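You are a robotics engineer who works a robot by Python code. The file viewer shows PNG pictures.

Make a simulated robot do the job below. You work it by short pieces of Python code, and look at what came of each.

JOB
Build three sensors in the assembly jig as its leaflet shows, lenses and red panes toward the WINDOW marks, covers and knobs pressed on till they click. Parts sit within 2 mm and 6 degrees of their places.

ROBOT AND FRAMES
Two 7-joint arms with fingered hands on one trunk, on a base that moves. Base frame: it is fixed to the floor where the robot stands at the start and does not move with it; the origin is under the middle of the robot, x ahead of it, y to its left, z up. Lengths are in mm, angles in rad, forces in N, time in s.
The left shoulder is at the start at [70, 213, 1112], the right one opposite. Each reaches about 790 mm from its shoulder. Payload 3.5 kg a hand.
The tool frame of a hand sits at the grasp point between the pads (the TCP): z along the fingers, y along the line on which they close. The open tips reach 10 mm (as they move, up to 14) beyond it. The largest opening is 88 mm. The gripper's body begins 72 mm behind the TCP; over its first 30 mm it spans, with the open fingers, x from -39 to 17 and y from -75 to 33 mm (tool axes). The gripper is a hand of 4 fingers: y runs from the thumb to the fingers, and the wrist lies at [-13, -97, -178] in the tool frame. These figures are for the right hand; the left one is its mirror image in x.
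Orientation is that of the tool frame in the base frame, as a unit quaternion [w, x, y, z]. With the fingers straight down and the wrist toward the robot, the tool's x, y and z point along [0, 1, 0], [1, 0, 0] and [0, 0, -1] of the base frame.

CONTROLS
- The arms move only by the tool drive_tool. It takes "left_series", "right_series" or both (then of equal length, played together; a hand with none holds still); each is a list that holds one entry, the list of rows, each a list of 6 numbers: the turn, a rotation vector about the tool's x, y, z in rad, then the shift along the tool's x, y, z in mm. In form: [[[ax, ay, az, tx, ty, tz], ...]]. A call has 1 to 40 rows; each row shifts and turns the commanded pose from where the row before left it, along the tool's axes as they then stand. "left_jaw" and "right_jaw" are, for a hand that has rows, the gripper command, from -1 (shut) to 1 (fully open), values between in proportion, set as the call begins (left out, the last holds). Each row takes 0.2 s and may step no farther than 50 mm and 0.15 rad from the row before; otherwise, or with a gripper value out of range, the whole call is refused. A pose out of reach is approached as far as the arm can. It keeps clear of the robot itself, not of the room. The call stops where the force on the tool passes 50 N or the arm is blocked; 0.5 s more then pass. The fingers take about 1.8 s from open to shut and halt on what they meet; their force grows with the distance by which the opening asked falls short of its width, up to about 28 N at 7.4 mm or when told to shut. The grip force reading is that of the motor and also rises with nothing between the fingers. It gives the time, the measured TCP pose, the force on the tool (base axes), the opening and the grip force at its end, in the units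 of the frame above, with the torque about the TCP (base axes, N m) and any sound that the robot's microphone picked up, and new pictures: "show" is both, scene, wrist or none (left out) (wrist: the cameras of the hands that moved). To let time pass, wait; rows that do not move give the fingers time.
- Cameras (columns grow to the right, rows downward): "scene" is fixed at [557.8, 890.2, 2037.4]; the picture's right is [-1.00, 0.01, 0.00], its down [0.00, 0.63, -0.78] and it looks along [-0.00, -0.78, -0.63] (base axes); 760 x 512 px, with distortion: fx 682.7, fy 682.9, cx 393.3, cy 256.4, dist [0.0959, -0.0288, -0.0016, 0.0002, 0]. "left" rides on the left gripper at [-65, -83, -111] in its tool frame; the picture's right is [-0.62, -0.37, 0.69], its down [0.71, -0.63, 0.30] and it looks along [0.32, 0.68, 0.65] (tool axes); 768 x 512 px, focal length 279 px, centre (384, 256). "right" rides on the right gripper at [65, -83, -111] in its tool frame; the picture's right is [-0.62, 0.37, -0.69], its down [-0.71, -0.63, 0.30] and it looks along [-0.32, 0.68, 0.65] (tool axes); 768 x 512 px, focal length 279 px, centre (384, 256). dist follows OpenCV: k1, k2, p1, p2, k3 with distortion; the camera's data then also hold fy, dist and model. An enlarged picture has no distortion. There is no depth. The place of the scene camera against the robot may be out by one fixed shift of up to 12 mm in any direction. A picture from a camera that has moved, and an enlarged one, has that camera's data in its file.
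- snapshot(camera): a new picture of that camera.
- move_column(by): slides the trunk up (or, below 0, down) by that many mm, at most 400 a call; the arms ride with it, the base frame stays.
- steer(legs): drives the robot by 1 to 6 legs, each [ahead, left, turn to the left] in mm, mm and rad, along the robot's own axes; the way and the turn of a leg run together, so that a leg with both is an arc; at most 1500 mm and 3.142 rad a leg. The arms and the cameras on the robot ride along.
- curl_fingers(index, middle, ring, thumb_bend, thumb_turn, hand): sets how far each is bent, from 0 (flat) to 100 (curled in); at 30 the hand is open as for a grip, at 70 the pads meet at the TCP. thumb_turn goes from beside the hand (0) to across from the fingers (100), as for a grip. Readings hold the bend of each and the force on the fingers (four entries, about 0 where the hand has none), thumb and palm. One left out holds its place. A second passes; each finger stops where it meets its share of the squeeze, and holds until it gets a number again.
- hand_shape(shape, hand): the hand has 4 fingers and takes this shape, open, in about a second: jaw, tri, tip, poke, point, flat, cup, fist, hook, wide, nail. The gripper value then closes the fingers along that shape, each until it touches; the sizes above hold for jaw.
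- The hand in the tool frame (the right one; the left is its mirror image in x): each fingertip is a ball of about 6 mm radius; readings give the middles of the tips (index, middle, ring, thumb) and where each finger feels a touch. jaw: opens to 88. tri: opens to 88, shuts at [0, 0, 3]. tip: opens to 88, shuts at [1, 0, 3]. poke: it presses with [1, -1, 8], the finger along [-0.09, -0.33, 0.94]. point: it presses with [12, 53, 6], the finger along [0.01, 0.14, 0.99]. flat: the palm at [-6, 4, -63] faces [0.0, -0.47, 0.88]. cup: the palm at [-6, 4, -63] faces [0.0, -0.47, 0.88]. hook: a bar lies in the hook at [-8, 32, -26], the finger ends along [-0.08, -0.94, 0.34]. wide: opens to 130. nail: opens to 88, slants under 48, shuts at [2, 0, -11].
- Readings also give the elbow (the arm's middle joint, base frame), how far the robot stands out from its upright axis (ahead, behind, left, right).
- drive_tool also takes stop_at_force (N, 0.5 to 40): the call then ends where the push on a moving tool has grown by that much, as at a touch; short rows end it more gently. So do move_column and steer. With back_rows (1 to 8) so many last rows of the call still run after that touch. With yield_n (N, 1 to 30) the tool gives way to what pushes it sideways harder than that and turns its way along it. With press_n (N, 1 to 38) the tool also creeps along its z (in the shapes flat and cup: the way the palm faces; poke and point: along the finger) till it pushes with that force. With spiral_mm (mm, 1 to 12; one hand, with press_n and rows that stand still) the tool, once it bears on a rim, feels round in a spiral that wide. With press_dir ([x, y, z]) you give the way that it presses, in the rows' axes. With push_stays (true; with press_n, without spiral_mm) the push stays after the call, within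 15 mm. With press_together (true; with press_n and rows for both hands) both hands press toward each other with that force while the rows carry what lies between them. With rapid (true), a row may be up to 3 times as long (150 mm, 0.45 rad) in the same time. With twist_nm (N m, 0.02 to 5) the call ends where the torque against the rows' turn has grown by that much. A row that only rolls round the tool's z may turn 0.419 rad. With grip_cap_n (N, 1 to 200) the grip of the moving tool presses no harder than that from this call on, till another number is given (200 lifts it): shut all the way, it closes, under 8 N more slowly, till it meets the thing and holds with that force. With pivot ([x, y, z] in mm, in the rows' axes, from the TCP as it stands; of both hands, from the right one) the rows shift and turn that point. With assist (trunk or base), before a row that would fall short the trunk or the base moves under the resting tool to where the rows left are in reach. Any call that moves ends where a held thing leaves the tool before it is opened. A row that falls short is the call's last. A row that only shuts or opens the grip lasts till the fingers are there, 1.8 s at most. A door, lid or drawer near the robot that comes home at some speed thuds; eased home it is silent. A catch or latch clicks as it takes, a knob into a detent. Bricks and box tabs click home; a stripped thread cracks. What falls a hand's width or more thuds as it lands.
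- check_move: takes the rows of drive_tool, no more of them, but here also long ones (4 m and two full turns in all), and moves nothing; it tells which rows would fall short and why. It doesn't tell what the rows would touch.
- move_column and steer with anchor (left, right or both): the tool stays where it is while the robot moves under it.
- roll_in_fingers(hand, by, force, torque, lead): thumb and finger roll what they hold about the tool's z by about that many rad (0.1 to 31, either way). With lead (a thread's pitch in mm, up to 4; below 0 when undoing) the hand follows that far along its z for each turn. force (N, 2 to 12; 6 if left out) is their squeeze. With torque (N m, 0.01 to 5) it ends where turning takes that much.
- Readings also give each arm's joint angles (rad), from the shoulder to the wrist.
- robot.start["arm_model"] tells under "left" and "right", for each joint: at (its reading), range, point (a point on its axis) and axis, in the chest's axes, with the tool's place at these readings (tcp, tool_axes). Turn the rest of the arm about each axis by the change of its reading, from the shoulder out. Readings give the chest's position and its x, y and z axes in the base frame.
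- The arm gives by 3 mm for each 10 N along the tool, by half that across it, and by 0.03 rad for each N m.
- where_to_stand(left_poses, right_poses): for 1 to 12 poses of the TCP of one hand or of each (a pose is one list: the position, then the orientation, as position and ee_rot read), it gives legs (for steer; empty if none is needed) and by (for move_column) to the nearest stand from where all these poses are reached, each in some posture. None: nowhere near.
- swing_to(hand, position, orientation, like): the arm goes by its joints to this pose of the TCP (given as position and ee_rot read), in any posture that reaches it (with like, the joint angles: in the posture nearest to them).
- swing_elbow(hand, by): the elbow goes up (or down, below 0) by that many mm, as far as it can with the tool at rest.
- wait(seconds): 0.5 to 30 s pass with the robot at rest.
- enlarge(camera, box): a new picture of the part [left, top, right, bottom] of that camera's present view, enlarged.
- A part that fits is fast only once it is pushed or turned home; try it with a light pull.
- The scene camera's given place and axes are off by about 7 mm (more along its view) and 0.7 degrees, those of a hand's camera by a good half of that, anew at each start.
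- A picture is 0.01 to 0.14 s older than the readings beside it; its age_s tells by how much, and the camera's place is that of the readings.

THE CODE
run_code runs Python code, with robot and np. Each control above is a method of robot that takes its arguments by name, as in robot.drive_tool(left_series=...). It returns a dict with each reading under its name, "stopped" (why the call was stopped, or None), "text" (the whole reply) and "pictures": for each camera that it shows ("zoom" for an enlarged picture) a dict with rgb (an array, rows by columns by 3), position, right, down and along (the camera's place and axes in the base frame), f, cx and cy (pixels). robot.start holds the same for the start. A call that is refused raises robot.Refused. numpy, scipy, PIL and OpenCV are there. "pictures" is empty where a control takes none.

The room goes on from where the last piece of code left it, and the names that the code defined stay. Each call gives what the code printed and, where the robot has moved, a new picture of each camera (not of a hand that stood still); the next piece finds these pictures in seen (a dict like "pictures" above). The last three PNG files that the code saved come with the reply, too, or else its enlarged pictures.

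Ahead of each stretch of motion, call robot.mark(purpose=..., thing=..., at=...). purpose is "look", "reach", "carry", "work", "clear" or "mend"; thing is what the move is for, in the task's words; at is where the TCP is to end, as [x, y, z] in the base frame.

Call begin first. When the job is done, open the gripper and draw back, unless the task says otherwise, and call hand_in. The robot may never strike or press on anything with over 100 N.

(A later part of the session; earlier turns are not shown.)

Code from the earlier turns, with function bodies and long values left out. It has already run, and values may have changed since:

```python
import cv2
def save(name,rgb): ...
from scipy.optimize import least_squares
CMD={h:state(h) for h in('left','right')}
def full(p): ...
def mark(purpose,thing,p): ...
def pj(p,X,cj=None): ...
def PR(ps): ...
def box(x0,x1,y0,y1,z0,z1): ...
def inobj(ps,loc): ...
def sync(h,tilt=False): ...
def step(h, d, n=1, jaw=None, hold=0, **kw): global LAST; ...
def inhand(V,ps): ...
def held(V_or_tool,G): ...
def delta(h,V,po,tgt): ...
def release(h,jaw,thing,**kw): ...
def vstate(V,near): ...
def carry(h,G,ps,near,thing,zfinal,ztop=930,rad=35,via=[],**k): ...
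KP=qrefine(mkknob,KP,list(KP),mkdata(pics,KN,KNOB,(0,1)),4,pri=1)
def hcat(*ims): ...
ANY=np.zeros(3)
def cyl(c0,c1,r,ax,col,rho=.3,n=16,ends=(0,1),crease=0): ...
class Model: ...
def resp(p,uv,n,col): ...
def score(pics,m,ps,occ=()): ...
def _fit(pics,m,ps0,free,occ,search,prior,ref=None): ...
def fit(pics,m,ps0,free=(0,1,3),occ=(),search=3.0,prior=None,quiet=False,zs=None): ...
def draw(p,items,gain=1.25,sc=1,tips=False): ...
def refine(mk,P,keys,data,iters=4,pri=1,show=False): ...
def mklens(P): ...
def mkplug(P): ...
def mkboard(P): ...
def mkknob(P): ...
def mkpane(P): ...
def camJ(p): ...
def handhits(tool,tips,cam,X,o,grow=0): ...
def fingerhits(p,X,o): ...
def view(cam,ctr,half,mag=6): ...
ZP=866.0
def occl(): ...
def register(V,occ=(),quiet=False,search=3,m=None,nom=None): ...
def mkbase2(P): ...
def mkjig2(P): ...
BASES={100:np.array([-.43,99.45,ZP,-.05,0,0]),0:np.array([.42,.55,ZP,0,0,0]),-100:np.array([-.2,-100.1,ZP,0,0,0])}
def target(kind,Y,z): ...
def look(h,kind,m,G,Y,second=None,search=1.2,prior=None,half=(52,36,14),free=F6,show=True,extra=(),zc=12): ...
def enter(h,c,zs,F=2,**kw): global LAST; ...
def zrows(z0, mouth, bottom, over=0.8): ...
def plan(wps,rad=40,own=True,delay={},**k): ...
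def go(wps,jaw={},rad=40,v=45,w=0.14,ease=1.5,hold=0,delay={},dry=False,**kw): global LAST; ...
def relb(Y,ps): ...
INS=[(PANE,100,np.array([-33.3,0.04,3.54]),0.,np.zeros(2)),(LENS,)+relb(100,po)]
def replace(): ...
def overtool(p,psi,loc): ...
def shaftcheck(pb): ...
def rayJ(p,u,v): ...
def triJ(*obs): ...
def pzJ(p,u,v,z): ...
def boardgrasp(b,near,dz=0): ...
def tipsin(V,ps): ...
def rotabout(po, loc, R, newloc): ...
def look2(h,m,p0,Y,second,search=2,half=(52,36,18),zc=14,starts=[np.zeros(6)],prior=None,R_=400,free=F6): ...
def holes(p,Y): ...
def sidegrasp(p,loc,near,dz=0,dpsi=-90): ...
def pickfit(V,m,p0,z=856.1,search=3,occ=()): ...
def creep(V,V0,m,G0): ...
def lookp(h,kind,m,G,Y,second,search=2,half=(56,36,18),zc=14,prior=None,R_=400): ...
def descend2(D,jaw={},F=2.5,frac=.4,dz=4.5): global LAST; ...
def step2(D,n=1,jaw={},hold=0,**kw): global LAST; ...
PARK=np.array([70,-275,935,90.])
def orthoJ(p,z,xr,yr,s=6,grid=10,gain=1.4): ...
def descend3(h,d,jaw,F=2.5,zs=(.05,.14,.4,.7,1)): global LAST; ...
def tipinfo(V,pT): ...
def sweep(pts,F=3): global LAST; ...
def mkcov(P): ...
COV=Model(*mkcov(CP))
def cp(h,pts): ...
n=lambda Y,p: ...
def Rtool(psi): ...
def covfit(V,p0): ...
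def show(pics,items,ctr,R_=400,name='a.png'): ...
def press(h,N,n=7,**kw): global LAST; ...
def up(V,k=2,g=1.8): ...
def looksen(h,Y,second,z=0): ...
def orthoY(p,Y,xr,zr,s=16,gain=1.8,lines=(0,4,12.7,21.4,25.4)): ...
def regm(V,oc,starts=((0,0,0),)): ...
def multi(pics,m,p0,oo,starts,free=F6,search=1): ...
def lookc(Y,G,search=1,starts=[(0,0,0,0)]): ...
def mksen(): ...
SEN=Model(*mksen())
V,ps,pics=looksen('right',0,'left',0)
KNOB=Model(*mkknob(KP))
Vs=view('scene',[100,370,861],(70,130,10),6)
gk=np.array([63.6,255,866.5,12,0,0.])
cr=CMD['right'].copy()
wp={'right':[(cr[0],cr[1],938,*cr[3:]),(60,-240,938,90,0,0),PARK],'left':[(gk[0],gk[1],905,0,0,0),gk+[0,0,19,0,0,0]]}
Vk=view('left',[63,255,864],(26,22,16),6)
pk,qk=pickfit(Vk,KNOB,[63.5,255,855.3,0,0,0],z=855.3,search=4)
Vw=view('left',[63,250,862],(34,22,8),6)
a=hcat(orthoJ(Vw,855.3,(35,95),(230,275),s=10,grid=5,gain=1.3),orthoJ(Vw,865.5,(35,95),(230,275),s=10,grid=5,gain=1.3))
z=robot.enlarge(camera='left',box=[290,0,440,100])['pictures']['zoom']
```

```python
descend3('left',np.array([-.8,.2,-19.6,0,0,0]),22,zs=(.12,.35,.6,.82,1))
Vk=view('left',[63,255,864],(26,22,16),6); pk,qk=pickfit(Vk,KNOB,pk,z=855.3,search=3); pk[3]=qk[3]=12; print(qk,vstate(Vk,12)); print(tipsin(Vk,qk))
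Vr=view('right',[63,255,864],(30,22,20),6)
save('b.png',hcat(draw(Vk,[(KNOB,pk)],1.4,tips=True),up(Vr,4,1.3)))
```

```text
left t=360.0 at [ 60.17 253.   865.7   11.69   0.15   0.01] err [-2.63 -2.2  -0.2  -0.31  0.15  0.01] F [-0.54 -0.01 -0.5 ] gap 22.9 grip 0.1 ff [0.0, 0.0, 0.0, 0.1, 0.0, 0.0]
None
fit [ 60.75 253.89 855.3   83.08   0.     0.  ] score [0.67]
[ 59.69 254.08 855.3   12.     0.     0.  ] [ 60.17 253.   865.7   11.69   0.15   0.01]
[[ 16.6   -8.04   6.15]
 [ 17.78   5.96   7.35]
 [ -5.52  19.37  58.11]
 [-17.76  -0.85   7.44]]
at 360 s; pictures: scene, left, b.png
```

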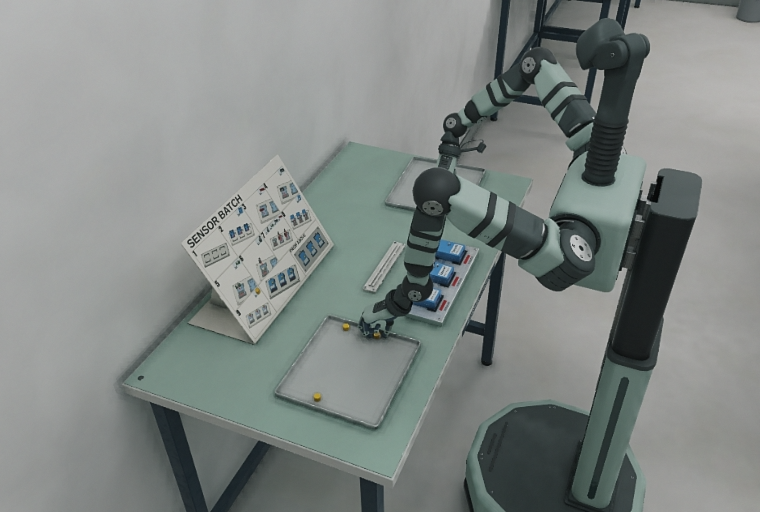

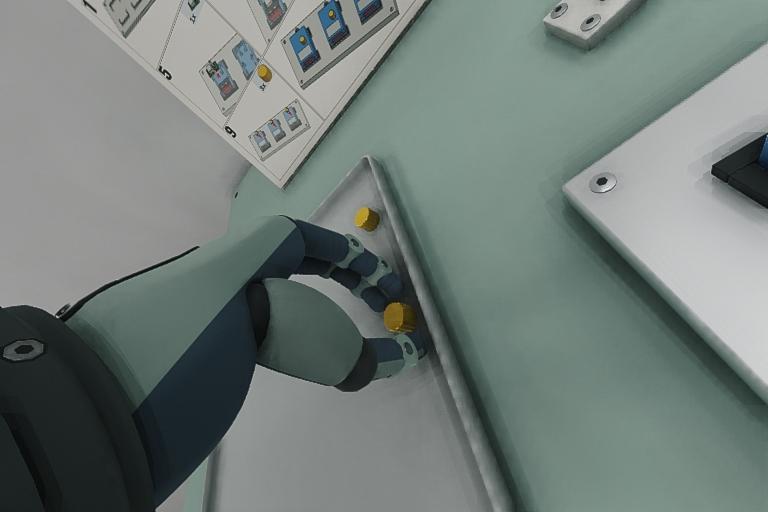

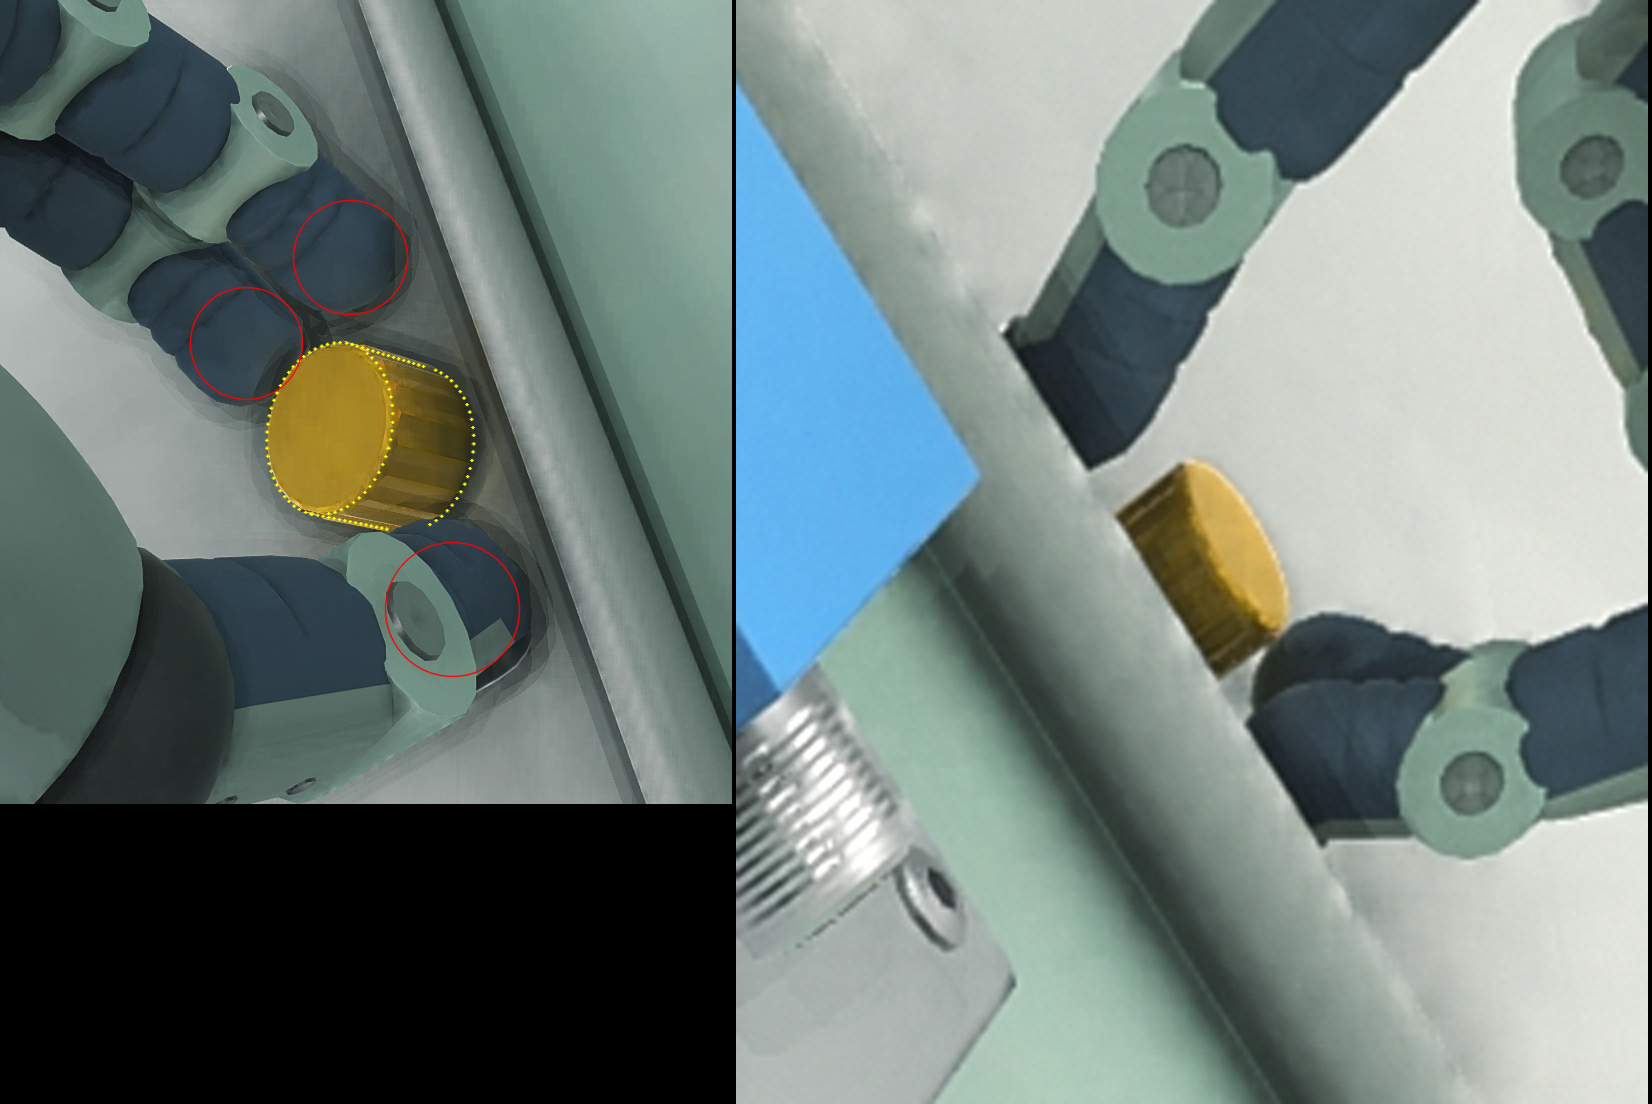

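```python
def side(Vk,pk,Vr,k=4,m=None,g=1.3):
    # shift the right view so that the knob fit lands on the knob, then draw the left fingertips
    m=m or KNOB; pr=fit([Vr],m,pk,free=(0,2),search=4,zs=(0,),quiet=True); print('right-view shift',(pr-pk)[:3])
    im=draw(Vr,[(m,pr)],g,sc=k); cj=camJ(Vr); t,R=Vk['tool']
    for tip in Vk['tips']:
        if tip[2]>-20:
            P=t+R@tip+(pr-pk)[:3]; u,v=(pj(Vr,P,cj)+.5)*k; cv2.circle(im,(int(u),int(v)),int(5.5*k*Vr['f']/((P-cj[0])@cj[1][:,2])),(255,0,0),1,cv2.LINE_AA)
    return im
pf_=fit([Vk],KNOB,pk,free=(0,1,2),search=1); print(inhand(Vk,pf_)[0],inhand(Vk,pk)[0])
save('b.png',side(Vk,pk,Vr))
```

```text
fit [ 61.94 255.45 853.23  12.     0.     0.  ] score [0.67]
[ 2.04  2.26 12.47] [ 0.75  0.77 10.4 ]
right-view shift [ 1.53  0.2  -0.16]
at 360 s; pictures: b.png
```

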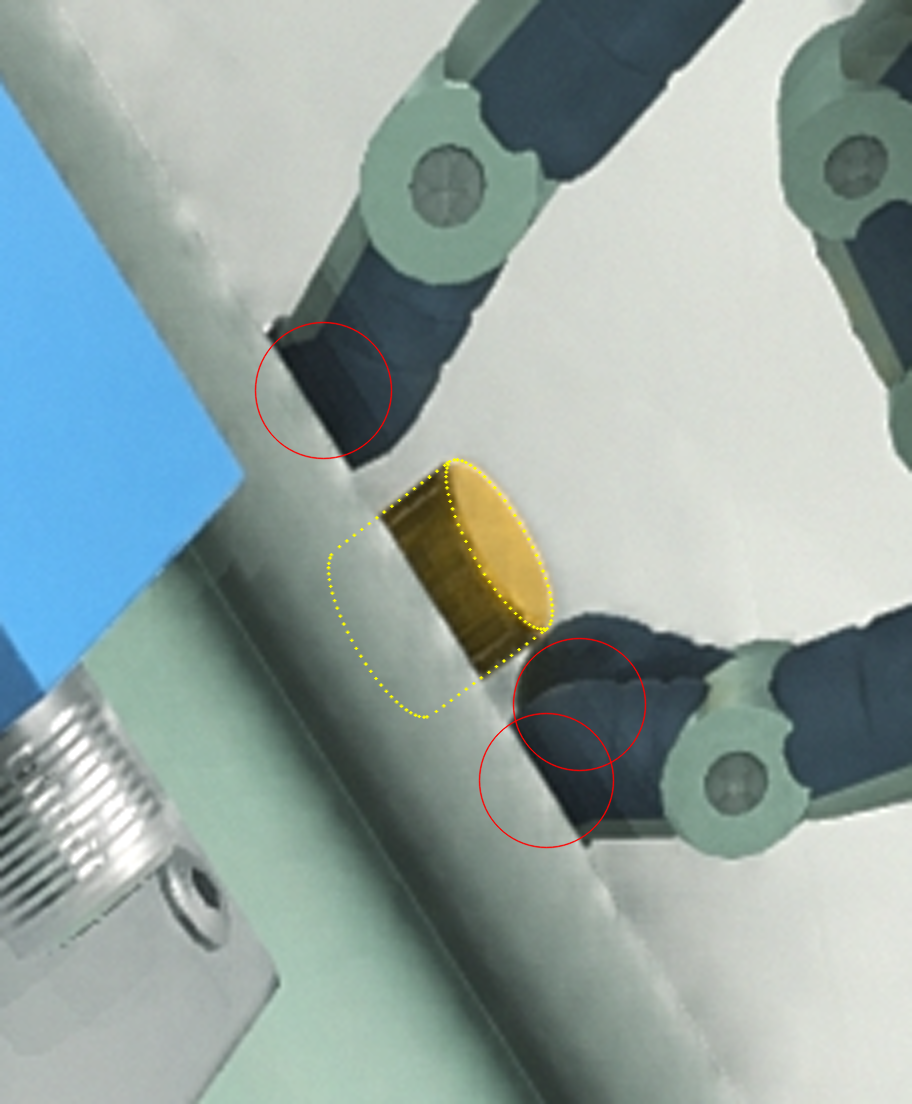

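```python
enter('left',[-.3,1.3,0],[.6,1.3],F=3)
r=step2({'left':[0,0,0]},jaw={'left':0},hold=4,grip_cap_n=8)
mark('carry','knob',np.r_[inobj(BASES[-100],[3.9,-10.8,0])[:2],ZP+38])
step('left',[0,0,16],n=2)
p0=pf_+[0,0,16,0,0,0]
Vk=view('left',p0[:3]+[0,0,6],(26,22,16),6); Vr=view('right',p0[:3]+[0,0,6],(30,22,20),6)
pk=multi([Vk],KNOB,p0,[],[(0,0,0,0),(-1,-1,1,0),(0,-2,0,0)],free=(0,1,2),search=3); pk=fit([Vk],KNOB,pk,free=(0,1,2,4,5),search=.5); print(inhand(Vk,pk)[0])
save('b.png',hcat(draw(Vk,[(KNOB,pk)],1.6,tips=True),side(Vk,pk,Vr)))
```

```text
left t=360.7 at [ 60.26 254.19 864.57  12.18   0.2   -0.13] err [-2.24 -2.31 -0.03  0.18  0.2  -0.13] F [ 0.02 -0.32  0.  ] gap 22.9 grip 0.1 ff [0.1, 0.1, 0.0, 0.1, 0.0, 0.0]
left t=362.7 at [ 60.37 254.29 864.52  12.16   0.19  -0.08] err [-2.13 -2.21 -0.08  0.16  0.19 -0.08] F [0.32 0.02 0.6 ] gap 8.8 grip 8.1 ff [3.7, 3.0, 0.0, 0.0, 6.6, 0.0]
   [[-6.4, 10.9, 3.6], [7.8, 9.8, 2.5], [20.5, -6.0, -53.2], [0.1, -10.3, 2.4]] [[-5.4, 7.5, 2.6], [4.5, 6.5, 3.3], None, [-0.4, -6.5, 2.4]]
left t=364.1 at [ 61.24 254.68 879.91  12.3    0.12  -0.01] err [-1.26 -1.82 -0.69  0.3   0.12 -0.01] F [0.05 0.13 1.1 ] gap 8.6 grip 7.7 ff [3.6, 3.1, 0.0, 0.0, 6.5, 0.1]
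[(np.float64(0.82), array([ 64.5 , 255.45, 868.39,  12.  ,   0.  ,   0.  ])), (np.float64(0.82), array([ 64.49, 255.44, 868.41,  12.  ,   0.  ,   0.  ])), (np.float64(0.82), array([ 64.49, 255.44, 868.41,  12.  ,   0.  ,   0.  ]))]
fit [ 64.32 255.36 868.03  12.    -2.48   3.8 ] score [0.89]
[ 0.02  3.18 11.88]
right-view shift [-0.59  3.8   1.34]
at 364 s; pictures: scene, left, b.png
```

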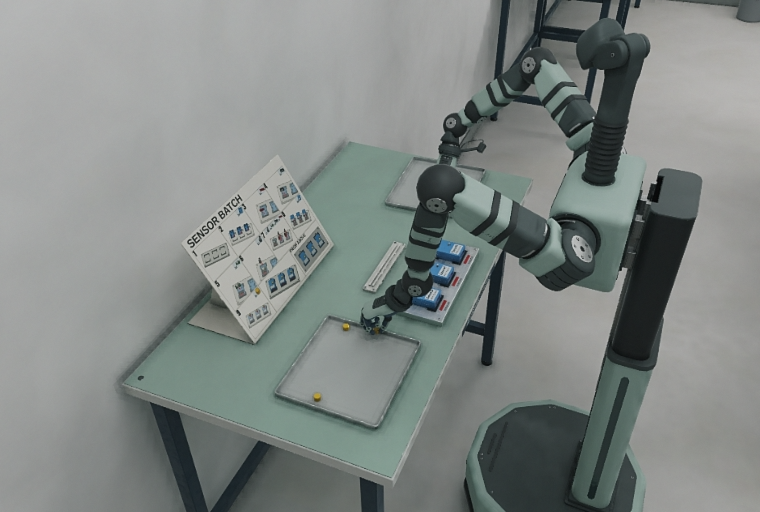

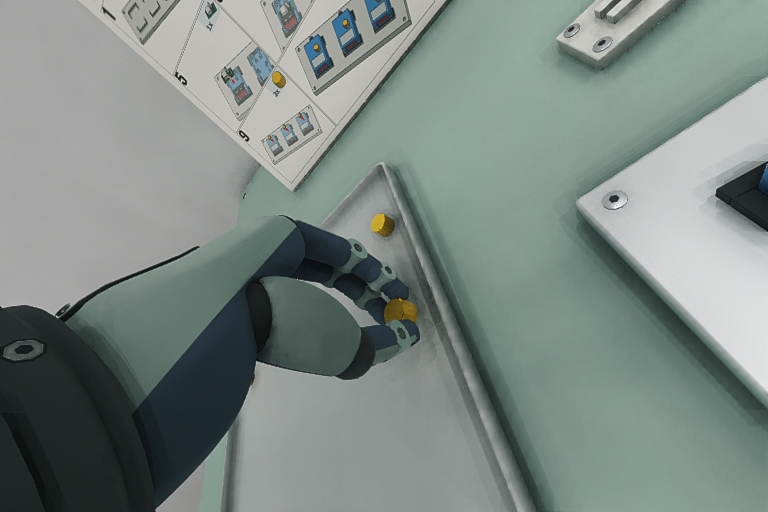

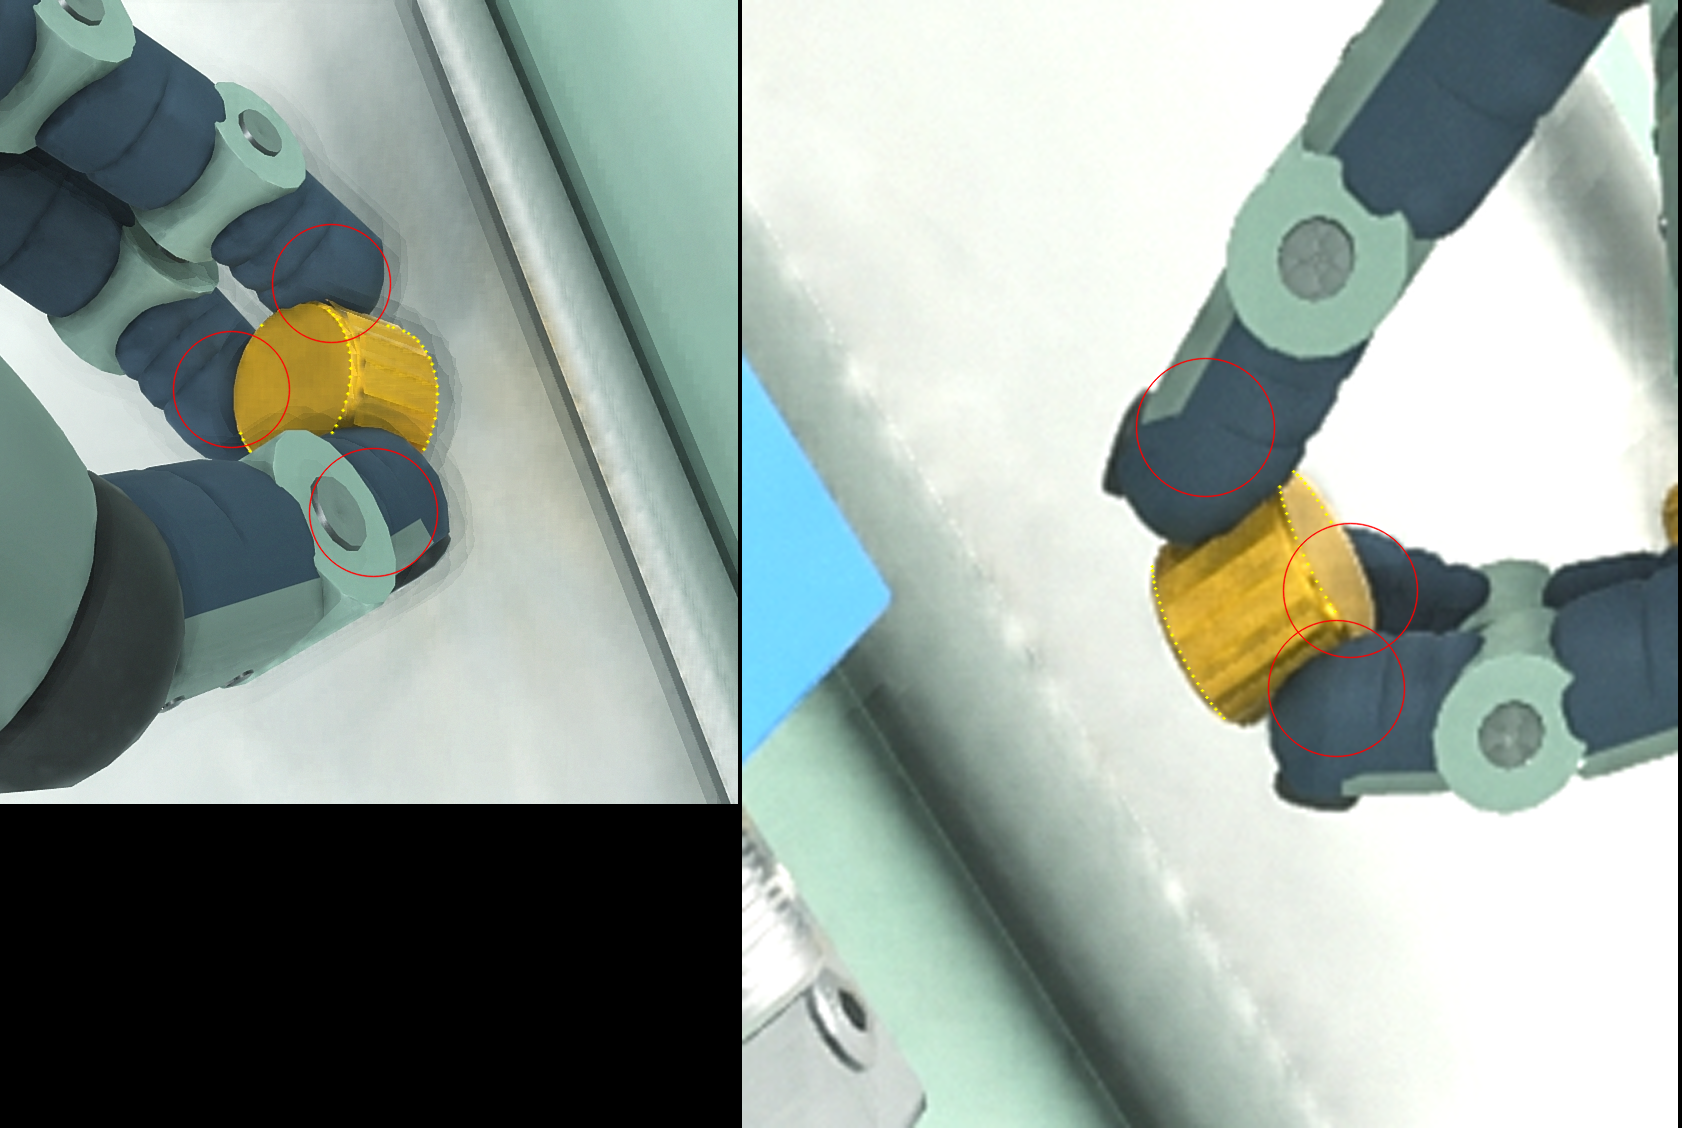

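```python
GK=(np.array([0,2.8,11.5]),Rtool(12).T@PR(full([0,0,0,12])))
SH={Y:inobj(BASES[Y],[3.9,-10.8,0]) for Y in BASES}; print(SH)
tg=np.r_[SH[-100][:2],ZP+38.5,0,0,0]
carry('left',GK,tg,0,'knob',ZP+27,ztop=935,rad=18,hold=2)
Y=-100
def knobviews(Y):
    oc=[(SEN,b) for b in BASES.values()]
    V=view('left',[0,Y,ZP+20],(62,52,28),6); W=view('right',[-6,Y,ZP+22],(64,50,30),6)
    return [register(V,oc),register(W,oc)]
pics=knobviews(Y); V=pics[0]
def crop(p,c,r,k,items=(),g=1.4,tips=False):
    im=draw(p,list(items),g,sc=k,tips=tips); u,v=((pj(p,np.array(c[:3],float))+.5)*k).astype(int); r=int(r*k); return im[max(0,v-r):v+r,max(0,u-r):u+r]
c=np.r_[SH[Y][:2],ZP+36]
save('a.png',hcat(crop(pics[0],c,210,2,g=1.6),crop(pics[1],c,140,3)))
```

```text
{100: array([  3.91,  89.02, 866.  ]), 0: array([  3.41, -10.57, 866.  ]), -100: array([   4.33, -110.84,  866.  ])}
left t=368.2 at [   0.69 -110.56  916.86   -0.36   -0.01   -0.14] err [-0.84  0.28  0.86 -0.36 -0.01 -0.14] F [0.59 0.14 0.  ] gap 8.5 grip 8.3 ff [4.9, 4.0, 0.1, 0.0, 6.3, 0.1]
  reg left [ 0.6  -0.11  0.45  0.  ] [ 0.01 -0.02  0.05 -0.01 -0.02 -0.1 ] score 1.07
  reg right [-0.36  2.5  -0.36 -0.02] [ 0.    0.04  0.02 -0.    0.02  0.  ] score 1.32
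at 368 s; pictures: scene, left, a.png
```

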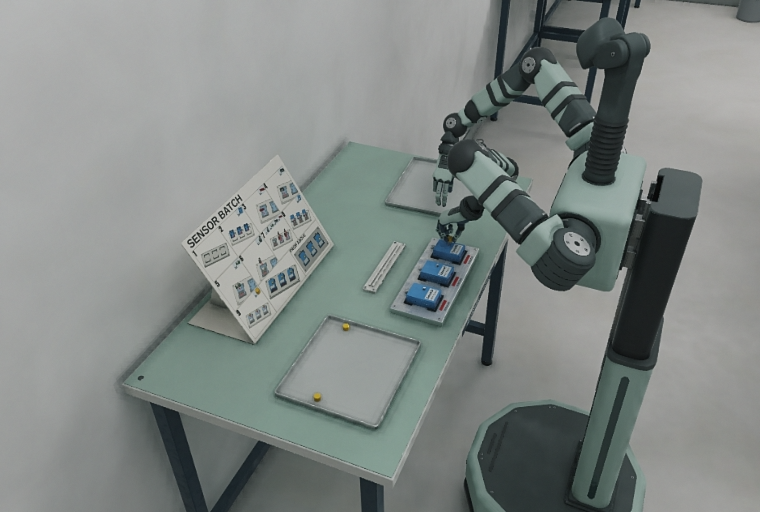

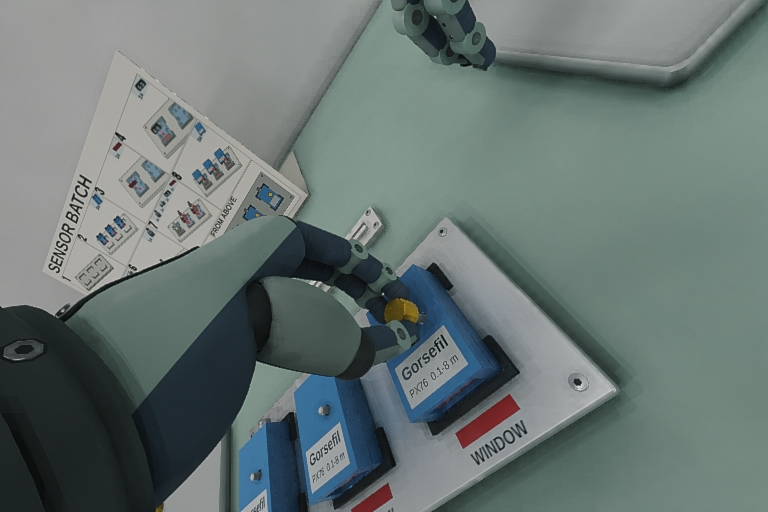

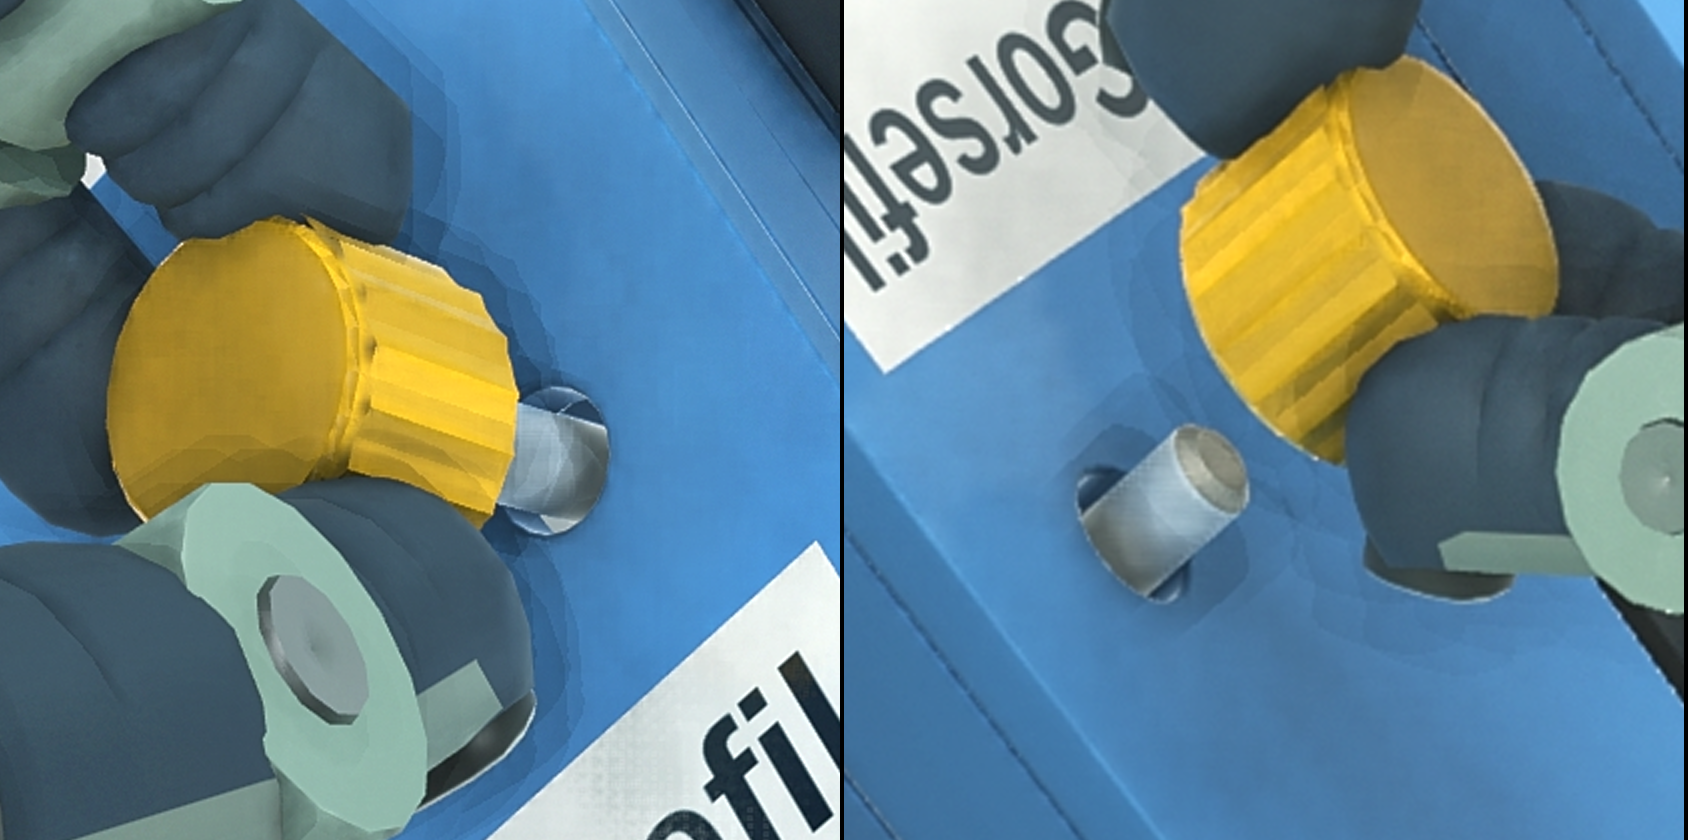

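```python
from scipy.spatial import ConvexHull
from scipy import ndimage as ndi
def ycont(p,c,rad=15):
    uv=pj(p,np.array(c[:3],float)); o,Rc=camJ(p); s=p['f']/((np.array(c[:3])-o)@Rc[:,2]); r=int(rad*s*1.2); u,v=uv.astype(int); u0,v0=max(0,u-r),max(0,v-r)
    a=p['rgb'][v0:v+r,u0:u+r].astype(np.float32); y=(a[...,0]-a[...,2])/(a.sum(2)+30); y=cv2.resize(cv2.GaussianBlur(y,(0,0),.7),None,fx=3,fy=3,interpolation=cv2.INTER_CUBIC)
    m=y>.12; L,n=ndi.label(m); k=np.argmax(ndi.sum(m,L,range(1,n+1)))+1; m=ndi.binary_fill_holes(L==k).astype(np.uint8)
    C=max(cv2.findContours(m,cv2.RETR_EXTERNAL,cv2.CHAIN_APPROX_NONE)[0],key=len)[:,0].astype(float)
    H=cv2.convexHull(C.astype(np.float32)); d=np.array([cv2.pointPolygonTest(H,tuple(map(float,q)),True) for q in C]); C=C[d<.22*s*3][::6]
    return (C+.5)/3-.5+[u0,v0],s
AN=np.arange(48)*2*np.pi/48
def kpts(r,h,ct=.45): 
    rg=lambda r,z:np.c_[r*np.cos(AN),r*np.sin(AN),np.full(48,z)]
    return np.vstack([rg(r-.1,0),rg(r,.3),rg(r,h-ct),rg(r-ct,h)])
def hulld(p,ps,C,r,h):
    uv=pj(p,kpts(r,h)@PR(ps).T+ps[:3]); E=ConvexHull(uv).equations; return (C@E[:,:2].T+E[:,2]).max(1)
KR=[7.6,11.45]
def kfit(pics,p0,free=(0,1,2,4,5),shape=False,prior=.02,quiet=False):
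    p0=full(np.array(p0,float)); p0[3]=0; CS=[ycont(p,p0[:3]+[0,0,6]) for p in pics]; free=list(free)
    def un(x):
        q=p0.copy(); q[free]+=x[:len(free)]; return q,(np.array(KR)+x[len(free):] if shape else KR)
    def res(x,sc):
        q,(r,h)=un(x); d=np.concatenate([hulld(p,q,C,r,h)/s for p,(C,s) in zip(pics,CS)])
        return np.r_[np.where(d>0,d,-sc*np.sqrt(np.log1p((d/sc)**2))),prior*q[4:]]
    x=np.zeros(len(free)+2*shape)
    for sc in(1.5,.5,.2,.12): s_=least_squares(res,x,args=(sc,),diff_step=None,x_scale=1.); x=s_.x
    q,k=un(x)
    if not quiet: print('knob',q,np.round(k,2),'rms %.3f'%np.sqrt(np.mean(s_.fun**2)),[len(c[0]) for c in CS])
    return q,CS
def mksh():
    return [box(-1.6,1.6,-1.6,1.6,26,32.2)],cyl((0,0,27),(0,0,32.2),2.24,2,ANY,.3,16,ends=(1,))
SHAFT=Model(*mksh())
def nohand(p): q=dict(p); q['others']=[]; q['tips']=np.zeros((4,3))+[0,0,-60]; return q
def kshow(pics,q,CS,sh,name='a.png'):
    ims=[]
    for p,(C,s),k in zip(pics,CS,(2,3)):
        im=cv2.resize(np.clip(p['rgb']*1.4,0,255).astype(np.uint8),None,fx=k,fy=k,interpolation=cv2.INTER_CUBIC)
        f=lambda P:((pj(p,P)+.5)*k-.5)
        uv=f(kpts(*KR)@PR(q).T+q[:3]); H=uv[ConvexHull(uv).vertices]; cv2.polylines(im,[(H*16).astype(np.int32)],True,(255,0,0),1,cv2.LINE_AA,4); cv2.polylines(im,[(uv[-48:]*16).astype(np.int32)],True,(255,0,0),1,cv2.LINE_AA,4)
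        for u,v in (C+.5)*k-.5: cv2.circle(im,(int(u),int(v)),1,(0,255,0),-1)
        if sh is not None:
            rg=lambda z:np.c_[2.24*np.cos(AN),2.24*np.sin(AN),np.full(48,z)]+sh[:3]; uv=f(np.vstack([rg(26),rg(31.9)])); H=uv[ConvexHull(uv).vertices]; cv2.polylines(im,[(H*16).astype(np.int32)],True,(255,0,255),1,cv2.LINE_AA,4)
        u,v=f(q[:3]+[0,0,1]).astype(int); r=int(min(420,17*s*k)); ims.append(im[max(0,v-r):v+r,max(0,u-r):u+r])
    save(name,hcat(*ims))
q,CS=kfit(pics,held(V,GK),shape=True); q,CS=kfit(pics,q)
sh=fit(pics,SHAFT,np.r_[SH[Y],0,0,0],free=(0,1),search=1.5,occ=[(KNOB,q)])
kshow(pics,q,CS,sh); print('OFF',q[:3]-sh[:3],inhand(V,q)[0])
```

```text
knob [   2.02 -111.51  906.8     0.      1.52    2.62] [ 7.66 11.06] rms 0.088 [199, 135]
knob [   1.85 -111.72  906.61    0.     -0.5     4.48] [ 7.6  11.45] rms 0.097 [200, 135]
fit [   4.13 -110.22  866.      0.      0.      0.  ] score [0.77]
OFF [-2.28 -1.51 40.61] [-1.25  1.7   9.7 ]
at 368 s; pictures: a.png
```

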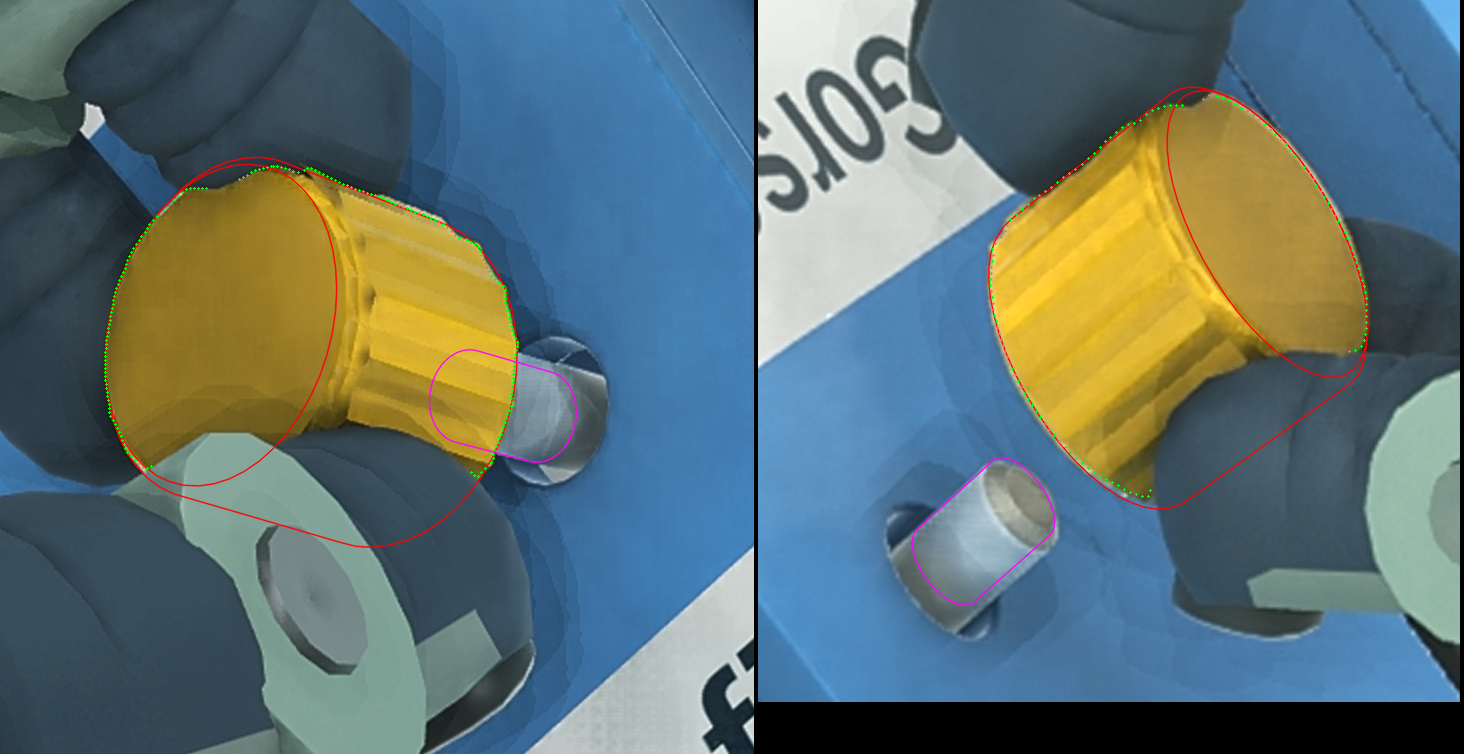

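```python
from scipy.optimize import minimize
def unwrap(p,q,th,zz,r=7.45):
    T,Z=np.meshgrid(th,zz); P=np.stack([r*np.cos(T),r*np.sin(T),Z],-1)@PR(q).T+q[:3]; uv=pj(p,P).astype(np.float32)
    return cv2.remap(p['rgb'].astype(np.float32),uv[...,0],uv[...,1],cv2.INTER_LINEAR)
def ribs(pics,q,dbg=None):
    zz=np.arange(1.2,9.4,.15); D=[]; c=q[:3]+PR(q)@[0,0,5.5]
    for p in pics:
        o=camJ(p)[0]-q[:3]; a=np.arctan2(o[1],o[0]); th=a+np.radians(np.arange(-62,62,.5)); U=unwrap(p,q,th,zz)
        ok=((U[...,0]-U[...,2])/(U.sum(2)+30)>.2).all(0); ok=ndi.binary_erosion(ok,iterations=10); D.append((p,th,ok))
    def mk(t):
        w=q.copy(); w[4:]=t; w[:3]=c-PR(w)@[0,0,5.5]; return w
    def cost(t):
        w=mk(t); s=0
        for p,th,ok in D:
            U=np.log(unwrap(p,w,th,zz)[...,:2].sum(2)+20); g=ndi.gaussian_filter1d(U,1.5,1,order=1)[:,ok]; s-=(g.mean(0)**2).sum()/(g**2).mean(0).sum()
        return s
    G_=[(a,b) for a in np.arange(-8,8.1,2) for b in np.arange(-8,8.1,2)]; t=min(G_,key=lambda t:cost(np.array(t)))
    t=minimize(cost,t,method='Nelder-Mead',options=dict(initial_simplex=np.array(t)+np.array([[0,0],[1,0],[0,1]]),xatol=.05)).x
    print('ribs tilt',t,'coh %.2f'%cost(t),[int(d[2].sum()) for d in D])
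    if dbg: save(dbg,np.vstack([cv2.resize(np.clip(unwrap(p,mk(t),th,zz)*1.3*(.5+.5*ok[None,:,None]),0,255).astype(np.uint8),None,fx=4,fy=4) for p,th,ok in D]))
    return mk(t)
q2=ribs(pics,q,'b.png'); q3,CS=kfit(pics,q2,free=(0,1,2),shape=True)
kshow(pics,q3,CS,sh); print('OFF',q3[:3]-sh[:3])
```

```text
ribs tilt [1.49 1.67] coh -1.72 [114, 154]
knob [   2.08 -111.53  906.83    0.      1.49    1.67] [ 7.66 11.03] rms 0.089 [200, 135]
OFF [-2.06 -1.31 40.83]
at 368 s; pictures: b.png, a.png
```

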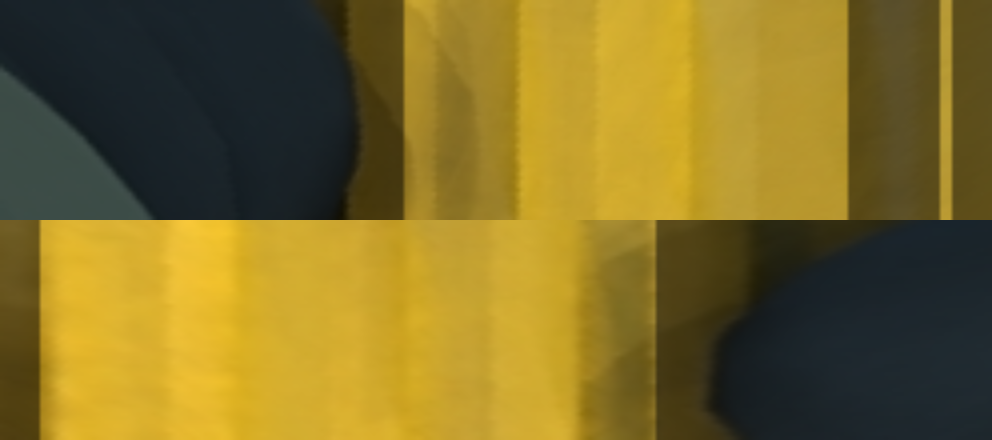

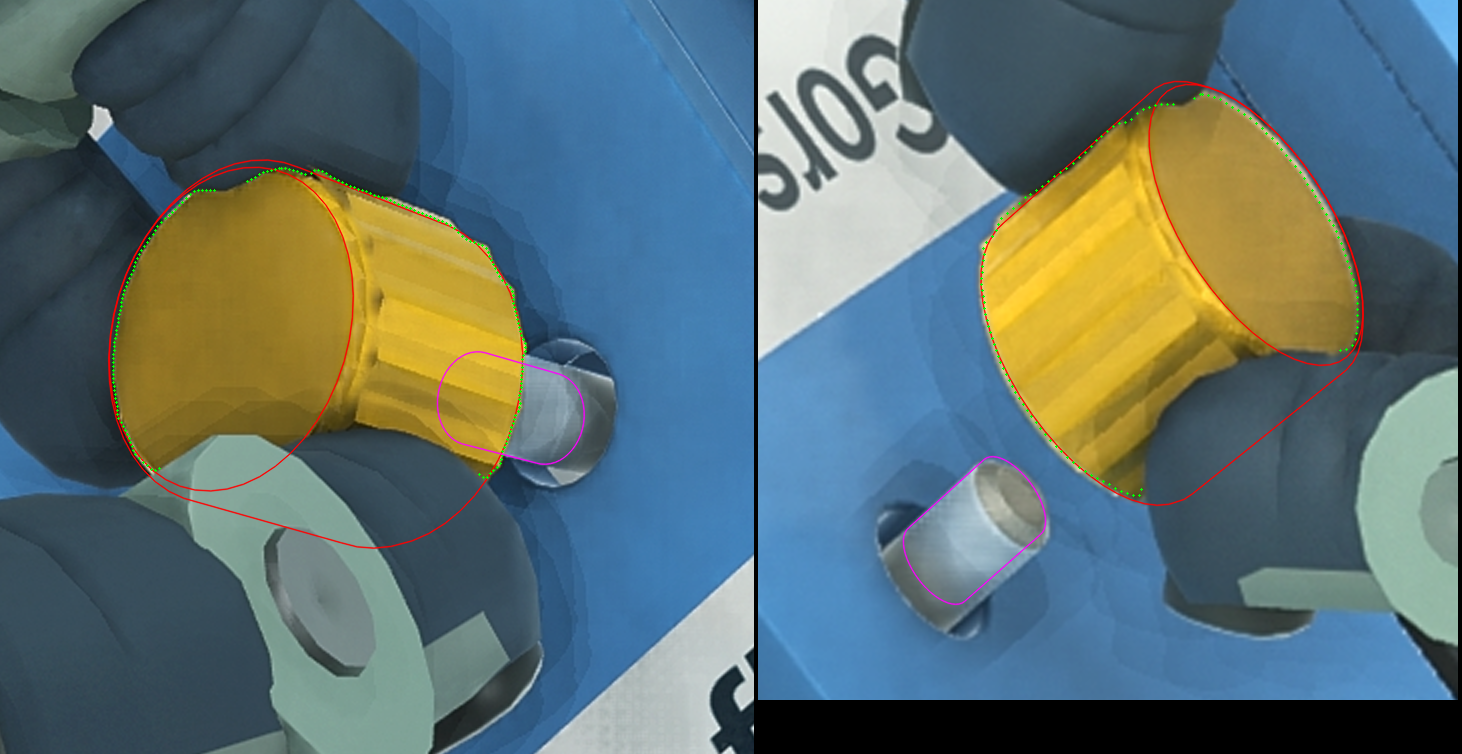

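```python
KR=[7.66,11.05]
def shaftfit(pics,s0,zr=((26.3,28),(27,30.5))):
    A=[];b=[];W=[]
    for p,z_ in zip(pics,zr):
        o=camJ(p)[0]-s0[:3]; n=np.array([-o[1],o[0],0]); n/=np.linalg.norm(n); t=np.arange(-4.5,4.5,.03); Z=np.arange(*z_,.1)
        P=s0[:3]+t[None,:,None]*n+Z[:,None,None]*np.array([0,0,1.]); uv=pj(p,P).astype(np.float32); U=cv2.remap(p['rgb'].astype(np.float32),uv[...,0],uv[...,1],cv2.INTER_CUBIC).mean(0)
        g=ndi.gaussian_filter1d(U[:,0],3,order=1); best=max(((g[i]-g[j],i,j) for i in range(len(t)) for j in range(i+135,min(len(t),i+175))))
        c=(t[best[1]]+t[best[2]])/2; W.append(round(t[best[2]]-t[best[1]],2)); A.append(n[:2]); b.append(c)
    d=np.linalg.solve(A,b); s=s0.copy(); s[:2]+=d; print('shaft',s[:2],'widths',W,'res',np.round(b,2)); return s
sh=shaftfit(pics,sh); q,CS=kfit(pics,q3,free=(0,1,2)); print('OFF',q[:3]-sh[:3])
d=delta('left',V,q,np.r_[sh[:2],q[2],0,0,0]); print(d)
G=inhand(V,q)
enter('left',d*[.8,.8,0,0,1,1],[.8,3,5,6,6])
def lookk(Y,G,sh,doshaft=False):
    pics=knobviews(Y); V=pics[0]; q=held(V,G); q,CS=kfit(pics,q,free=(0,1,2),quiet=True); q=ribs(pics,q); q,CS=kfit(pics,q,free=(0,1,2))
    if doshaft: sh=shaftfit(pics,sh)
    kshow(pics,q,CS,sh); G=inhand(V,q); print('OFF',q[:3]-sh[:3],'inhand',G[0]); return V,q,G,sh,pics
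V,q,G,sh,pics=lookk(Y,G,sh)
```

```text
shaft [   4.39 -110.28] widths [np.float64(4.98), np.float64(5.07)] res [0.21 0.26]
knob [   2.08 -111.52  906.82    0.      1.49    1.67] [ 7.66 11.05] rms 0.089 [200, 135]
OFF [-2.31 -1.24 40.82]
[ 2.03  1.49 -0.09  0.02 -1.68 -1.47]
left t=369.4 at [   0.84 -110.75  909.81   -0.38   -1.64   -1.54] err [-2.32 -1.1  -0.19 -0.38  0.04 -0.06] F [0.28 0.11 0.5 ] gap 8.6 grip 7.9 ff [5.0, 4.0, 0.0, 0.0, 6.2, 0.0]
  reg left [-0.62 -0.17  0.01 -0.02] [-0.   -0.01 -0.   -0.   -0.04 -0.06] score 0.99
  reg right [-0.33  2.47 -0.41 -0.02] [-0.    0.02  0.02  0.    0.02 -0.  ] score 1.33
ribs tilt [ 0.57 -0.21] coh -1.76 [109, 159]
knob [   3.68 -112.1   900.37    0.      0.57   -0.21] [ 7.66 11.05] rms 0.090 [196, 133]
OFF [-0.71 -1.82 34.37] inhand [-1.24  1.88  9.45]
at 369 s; pictures: scene, left, a.png
```

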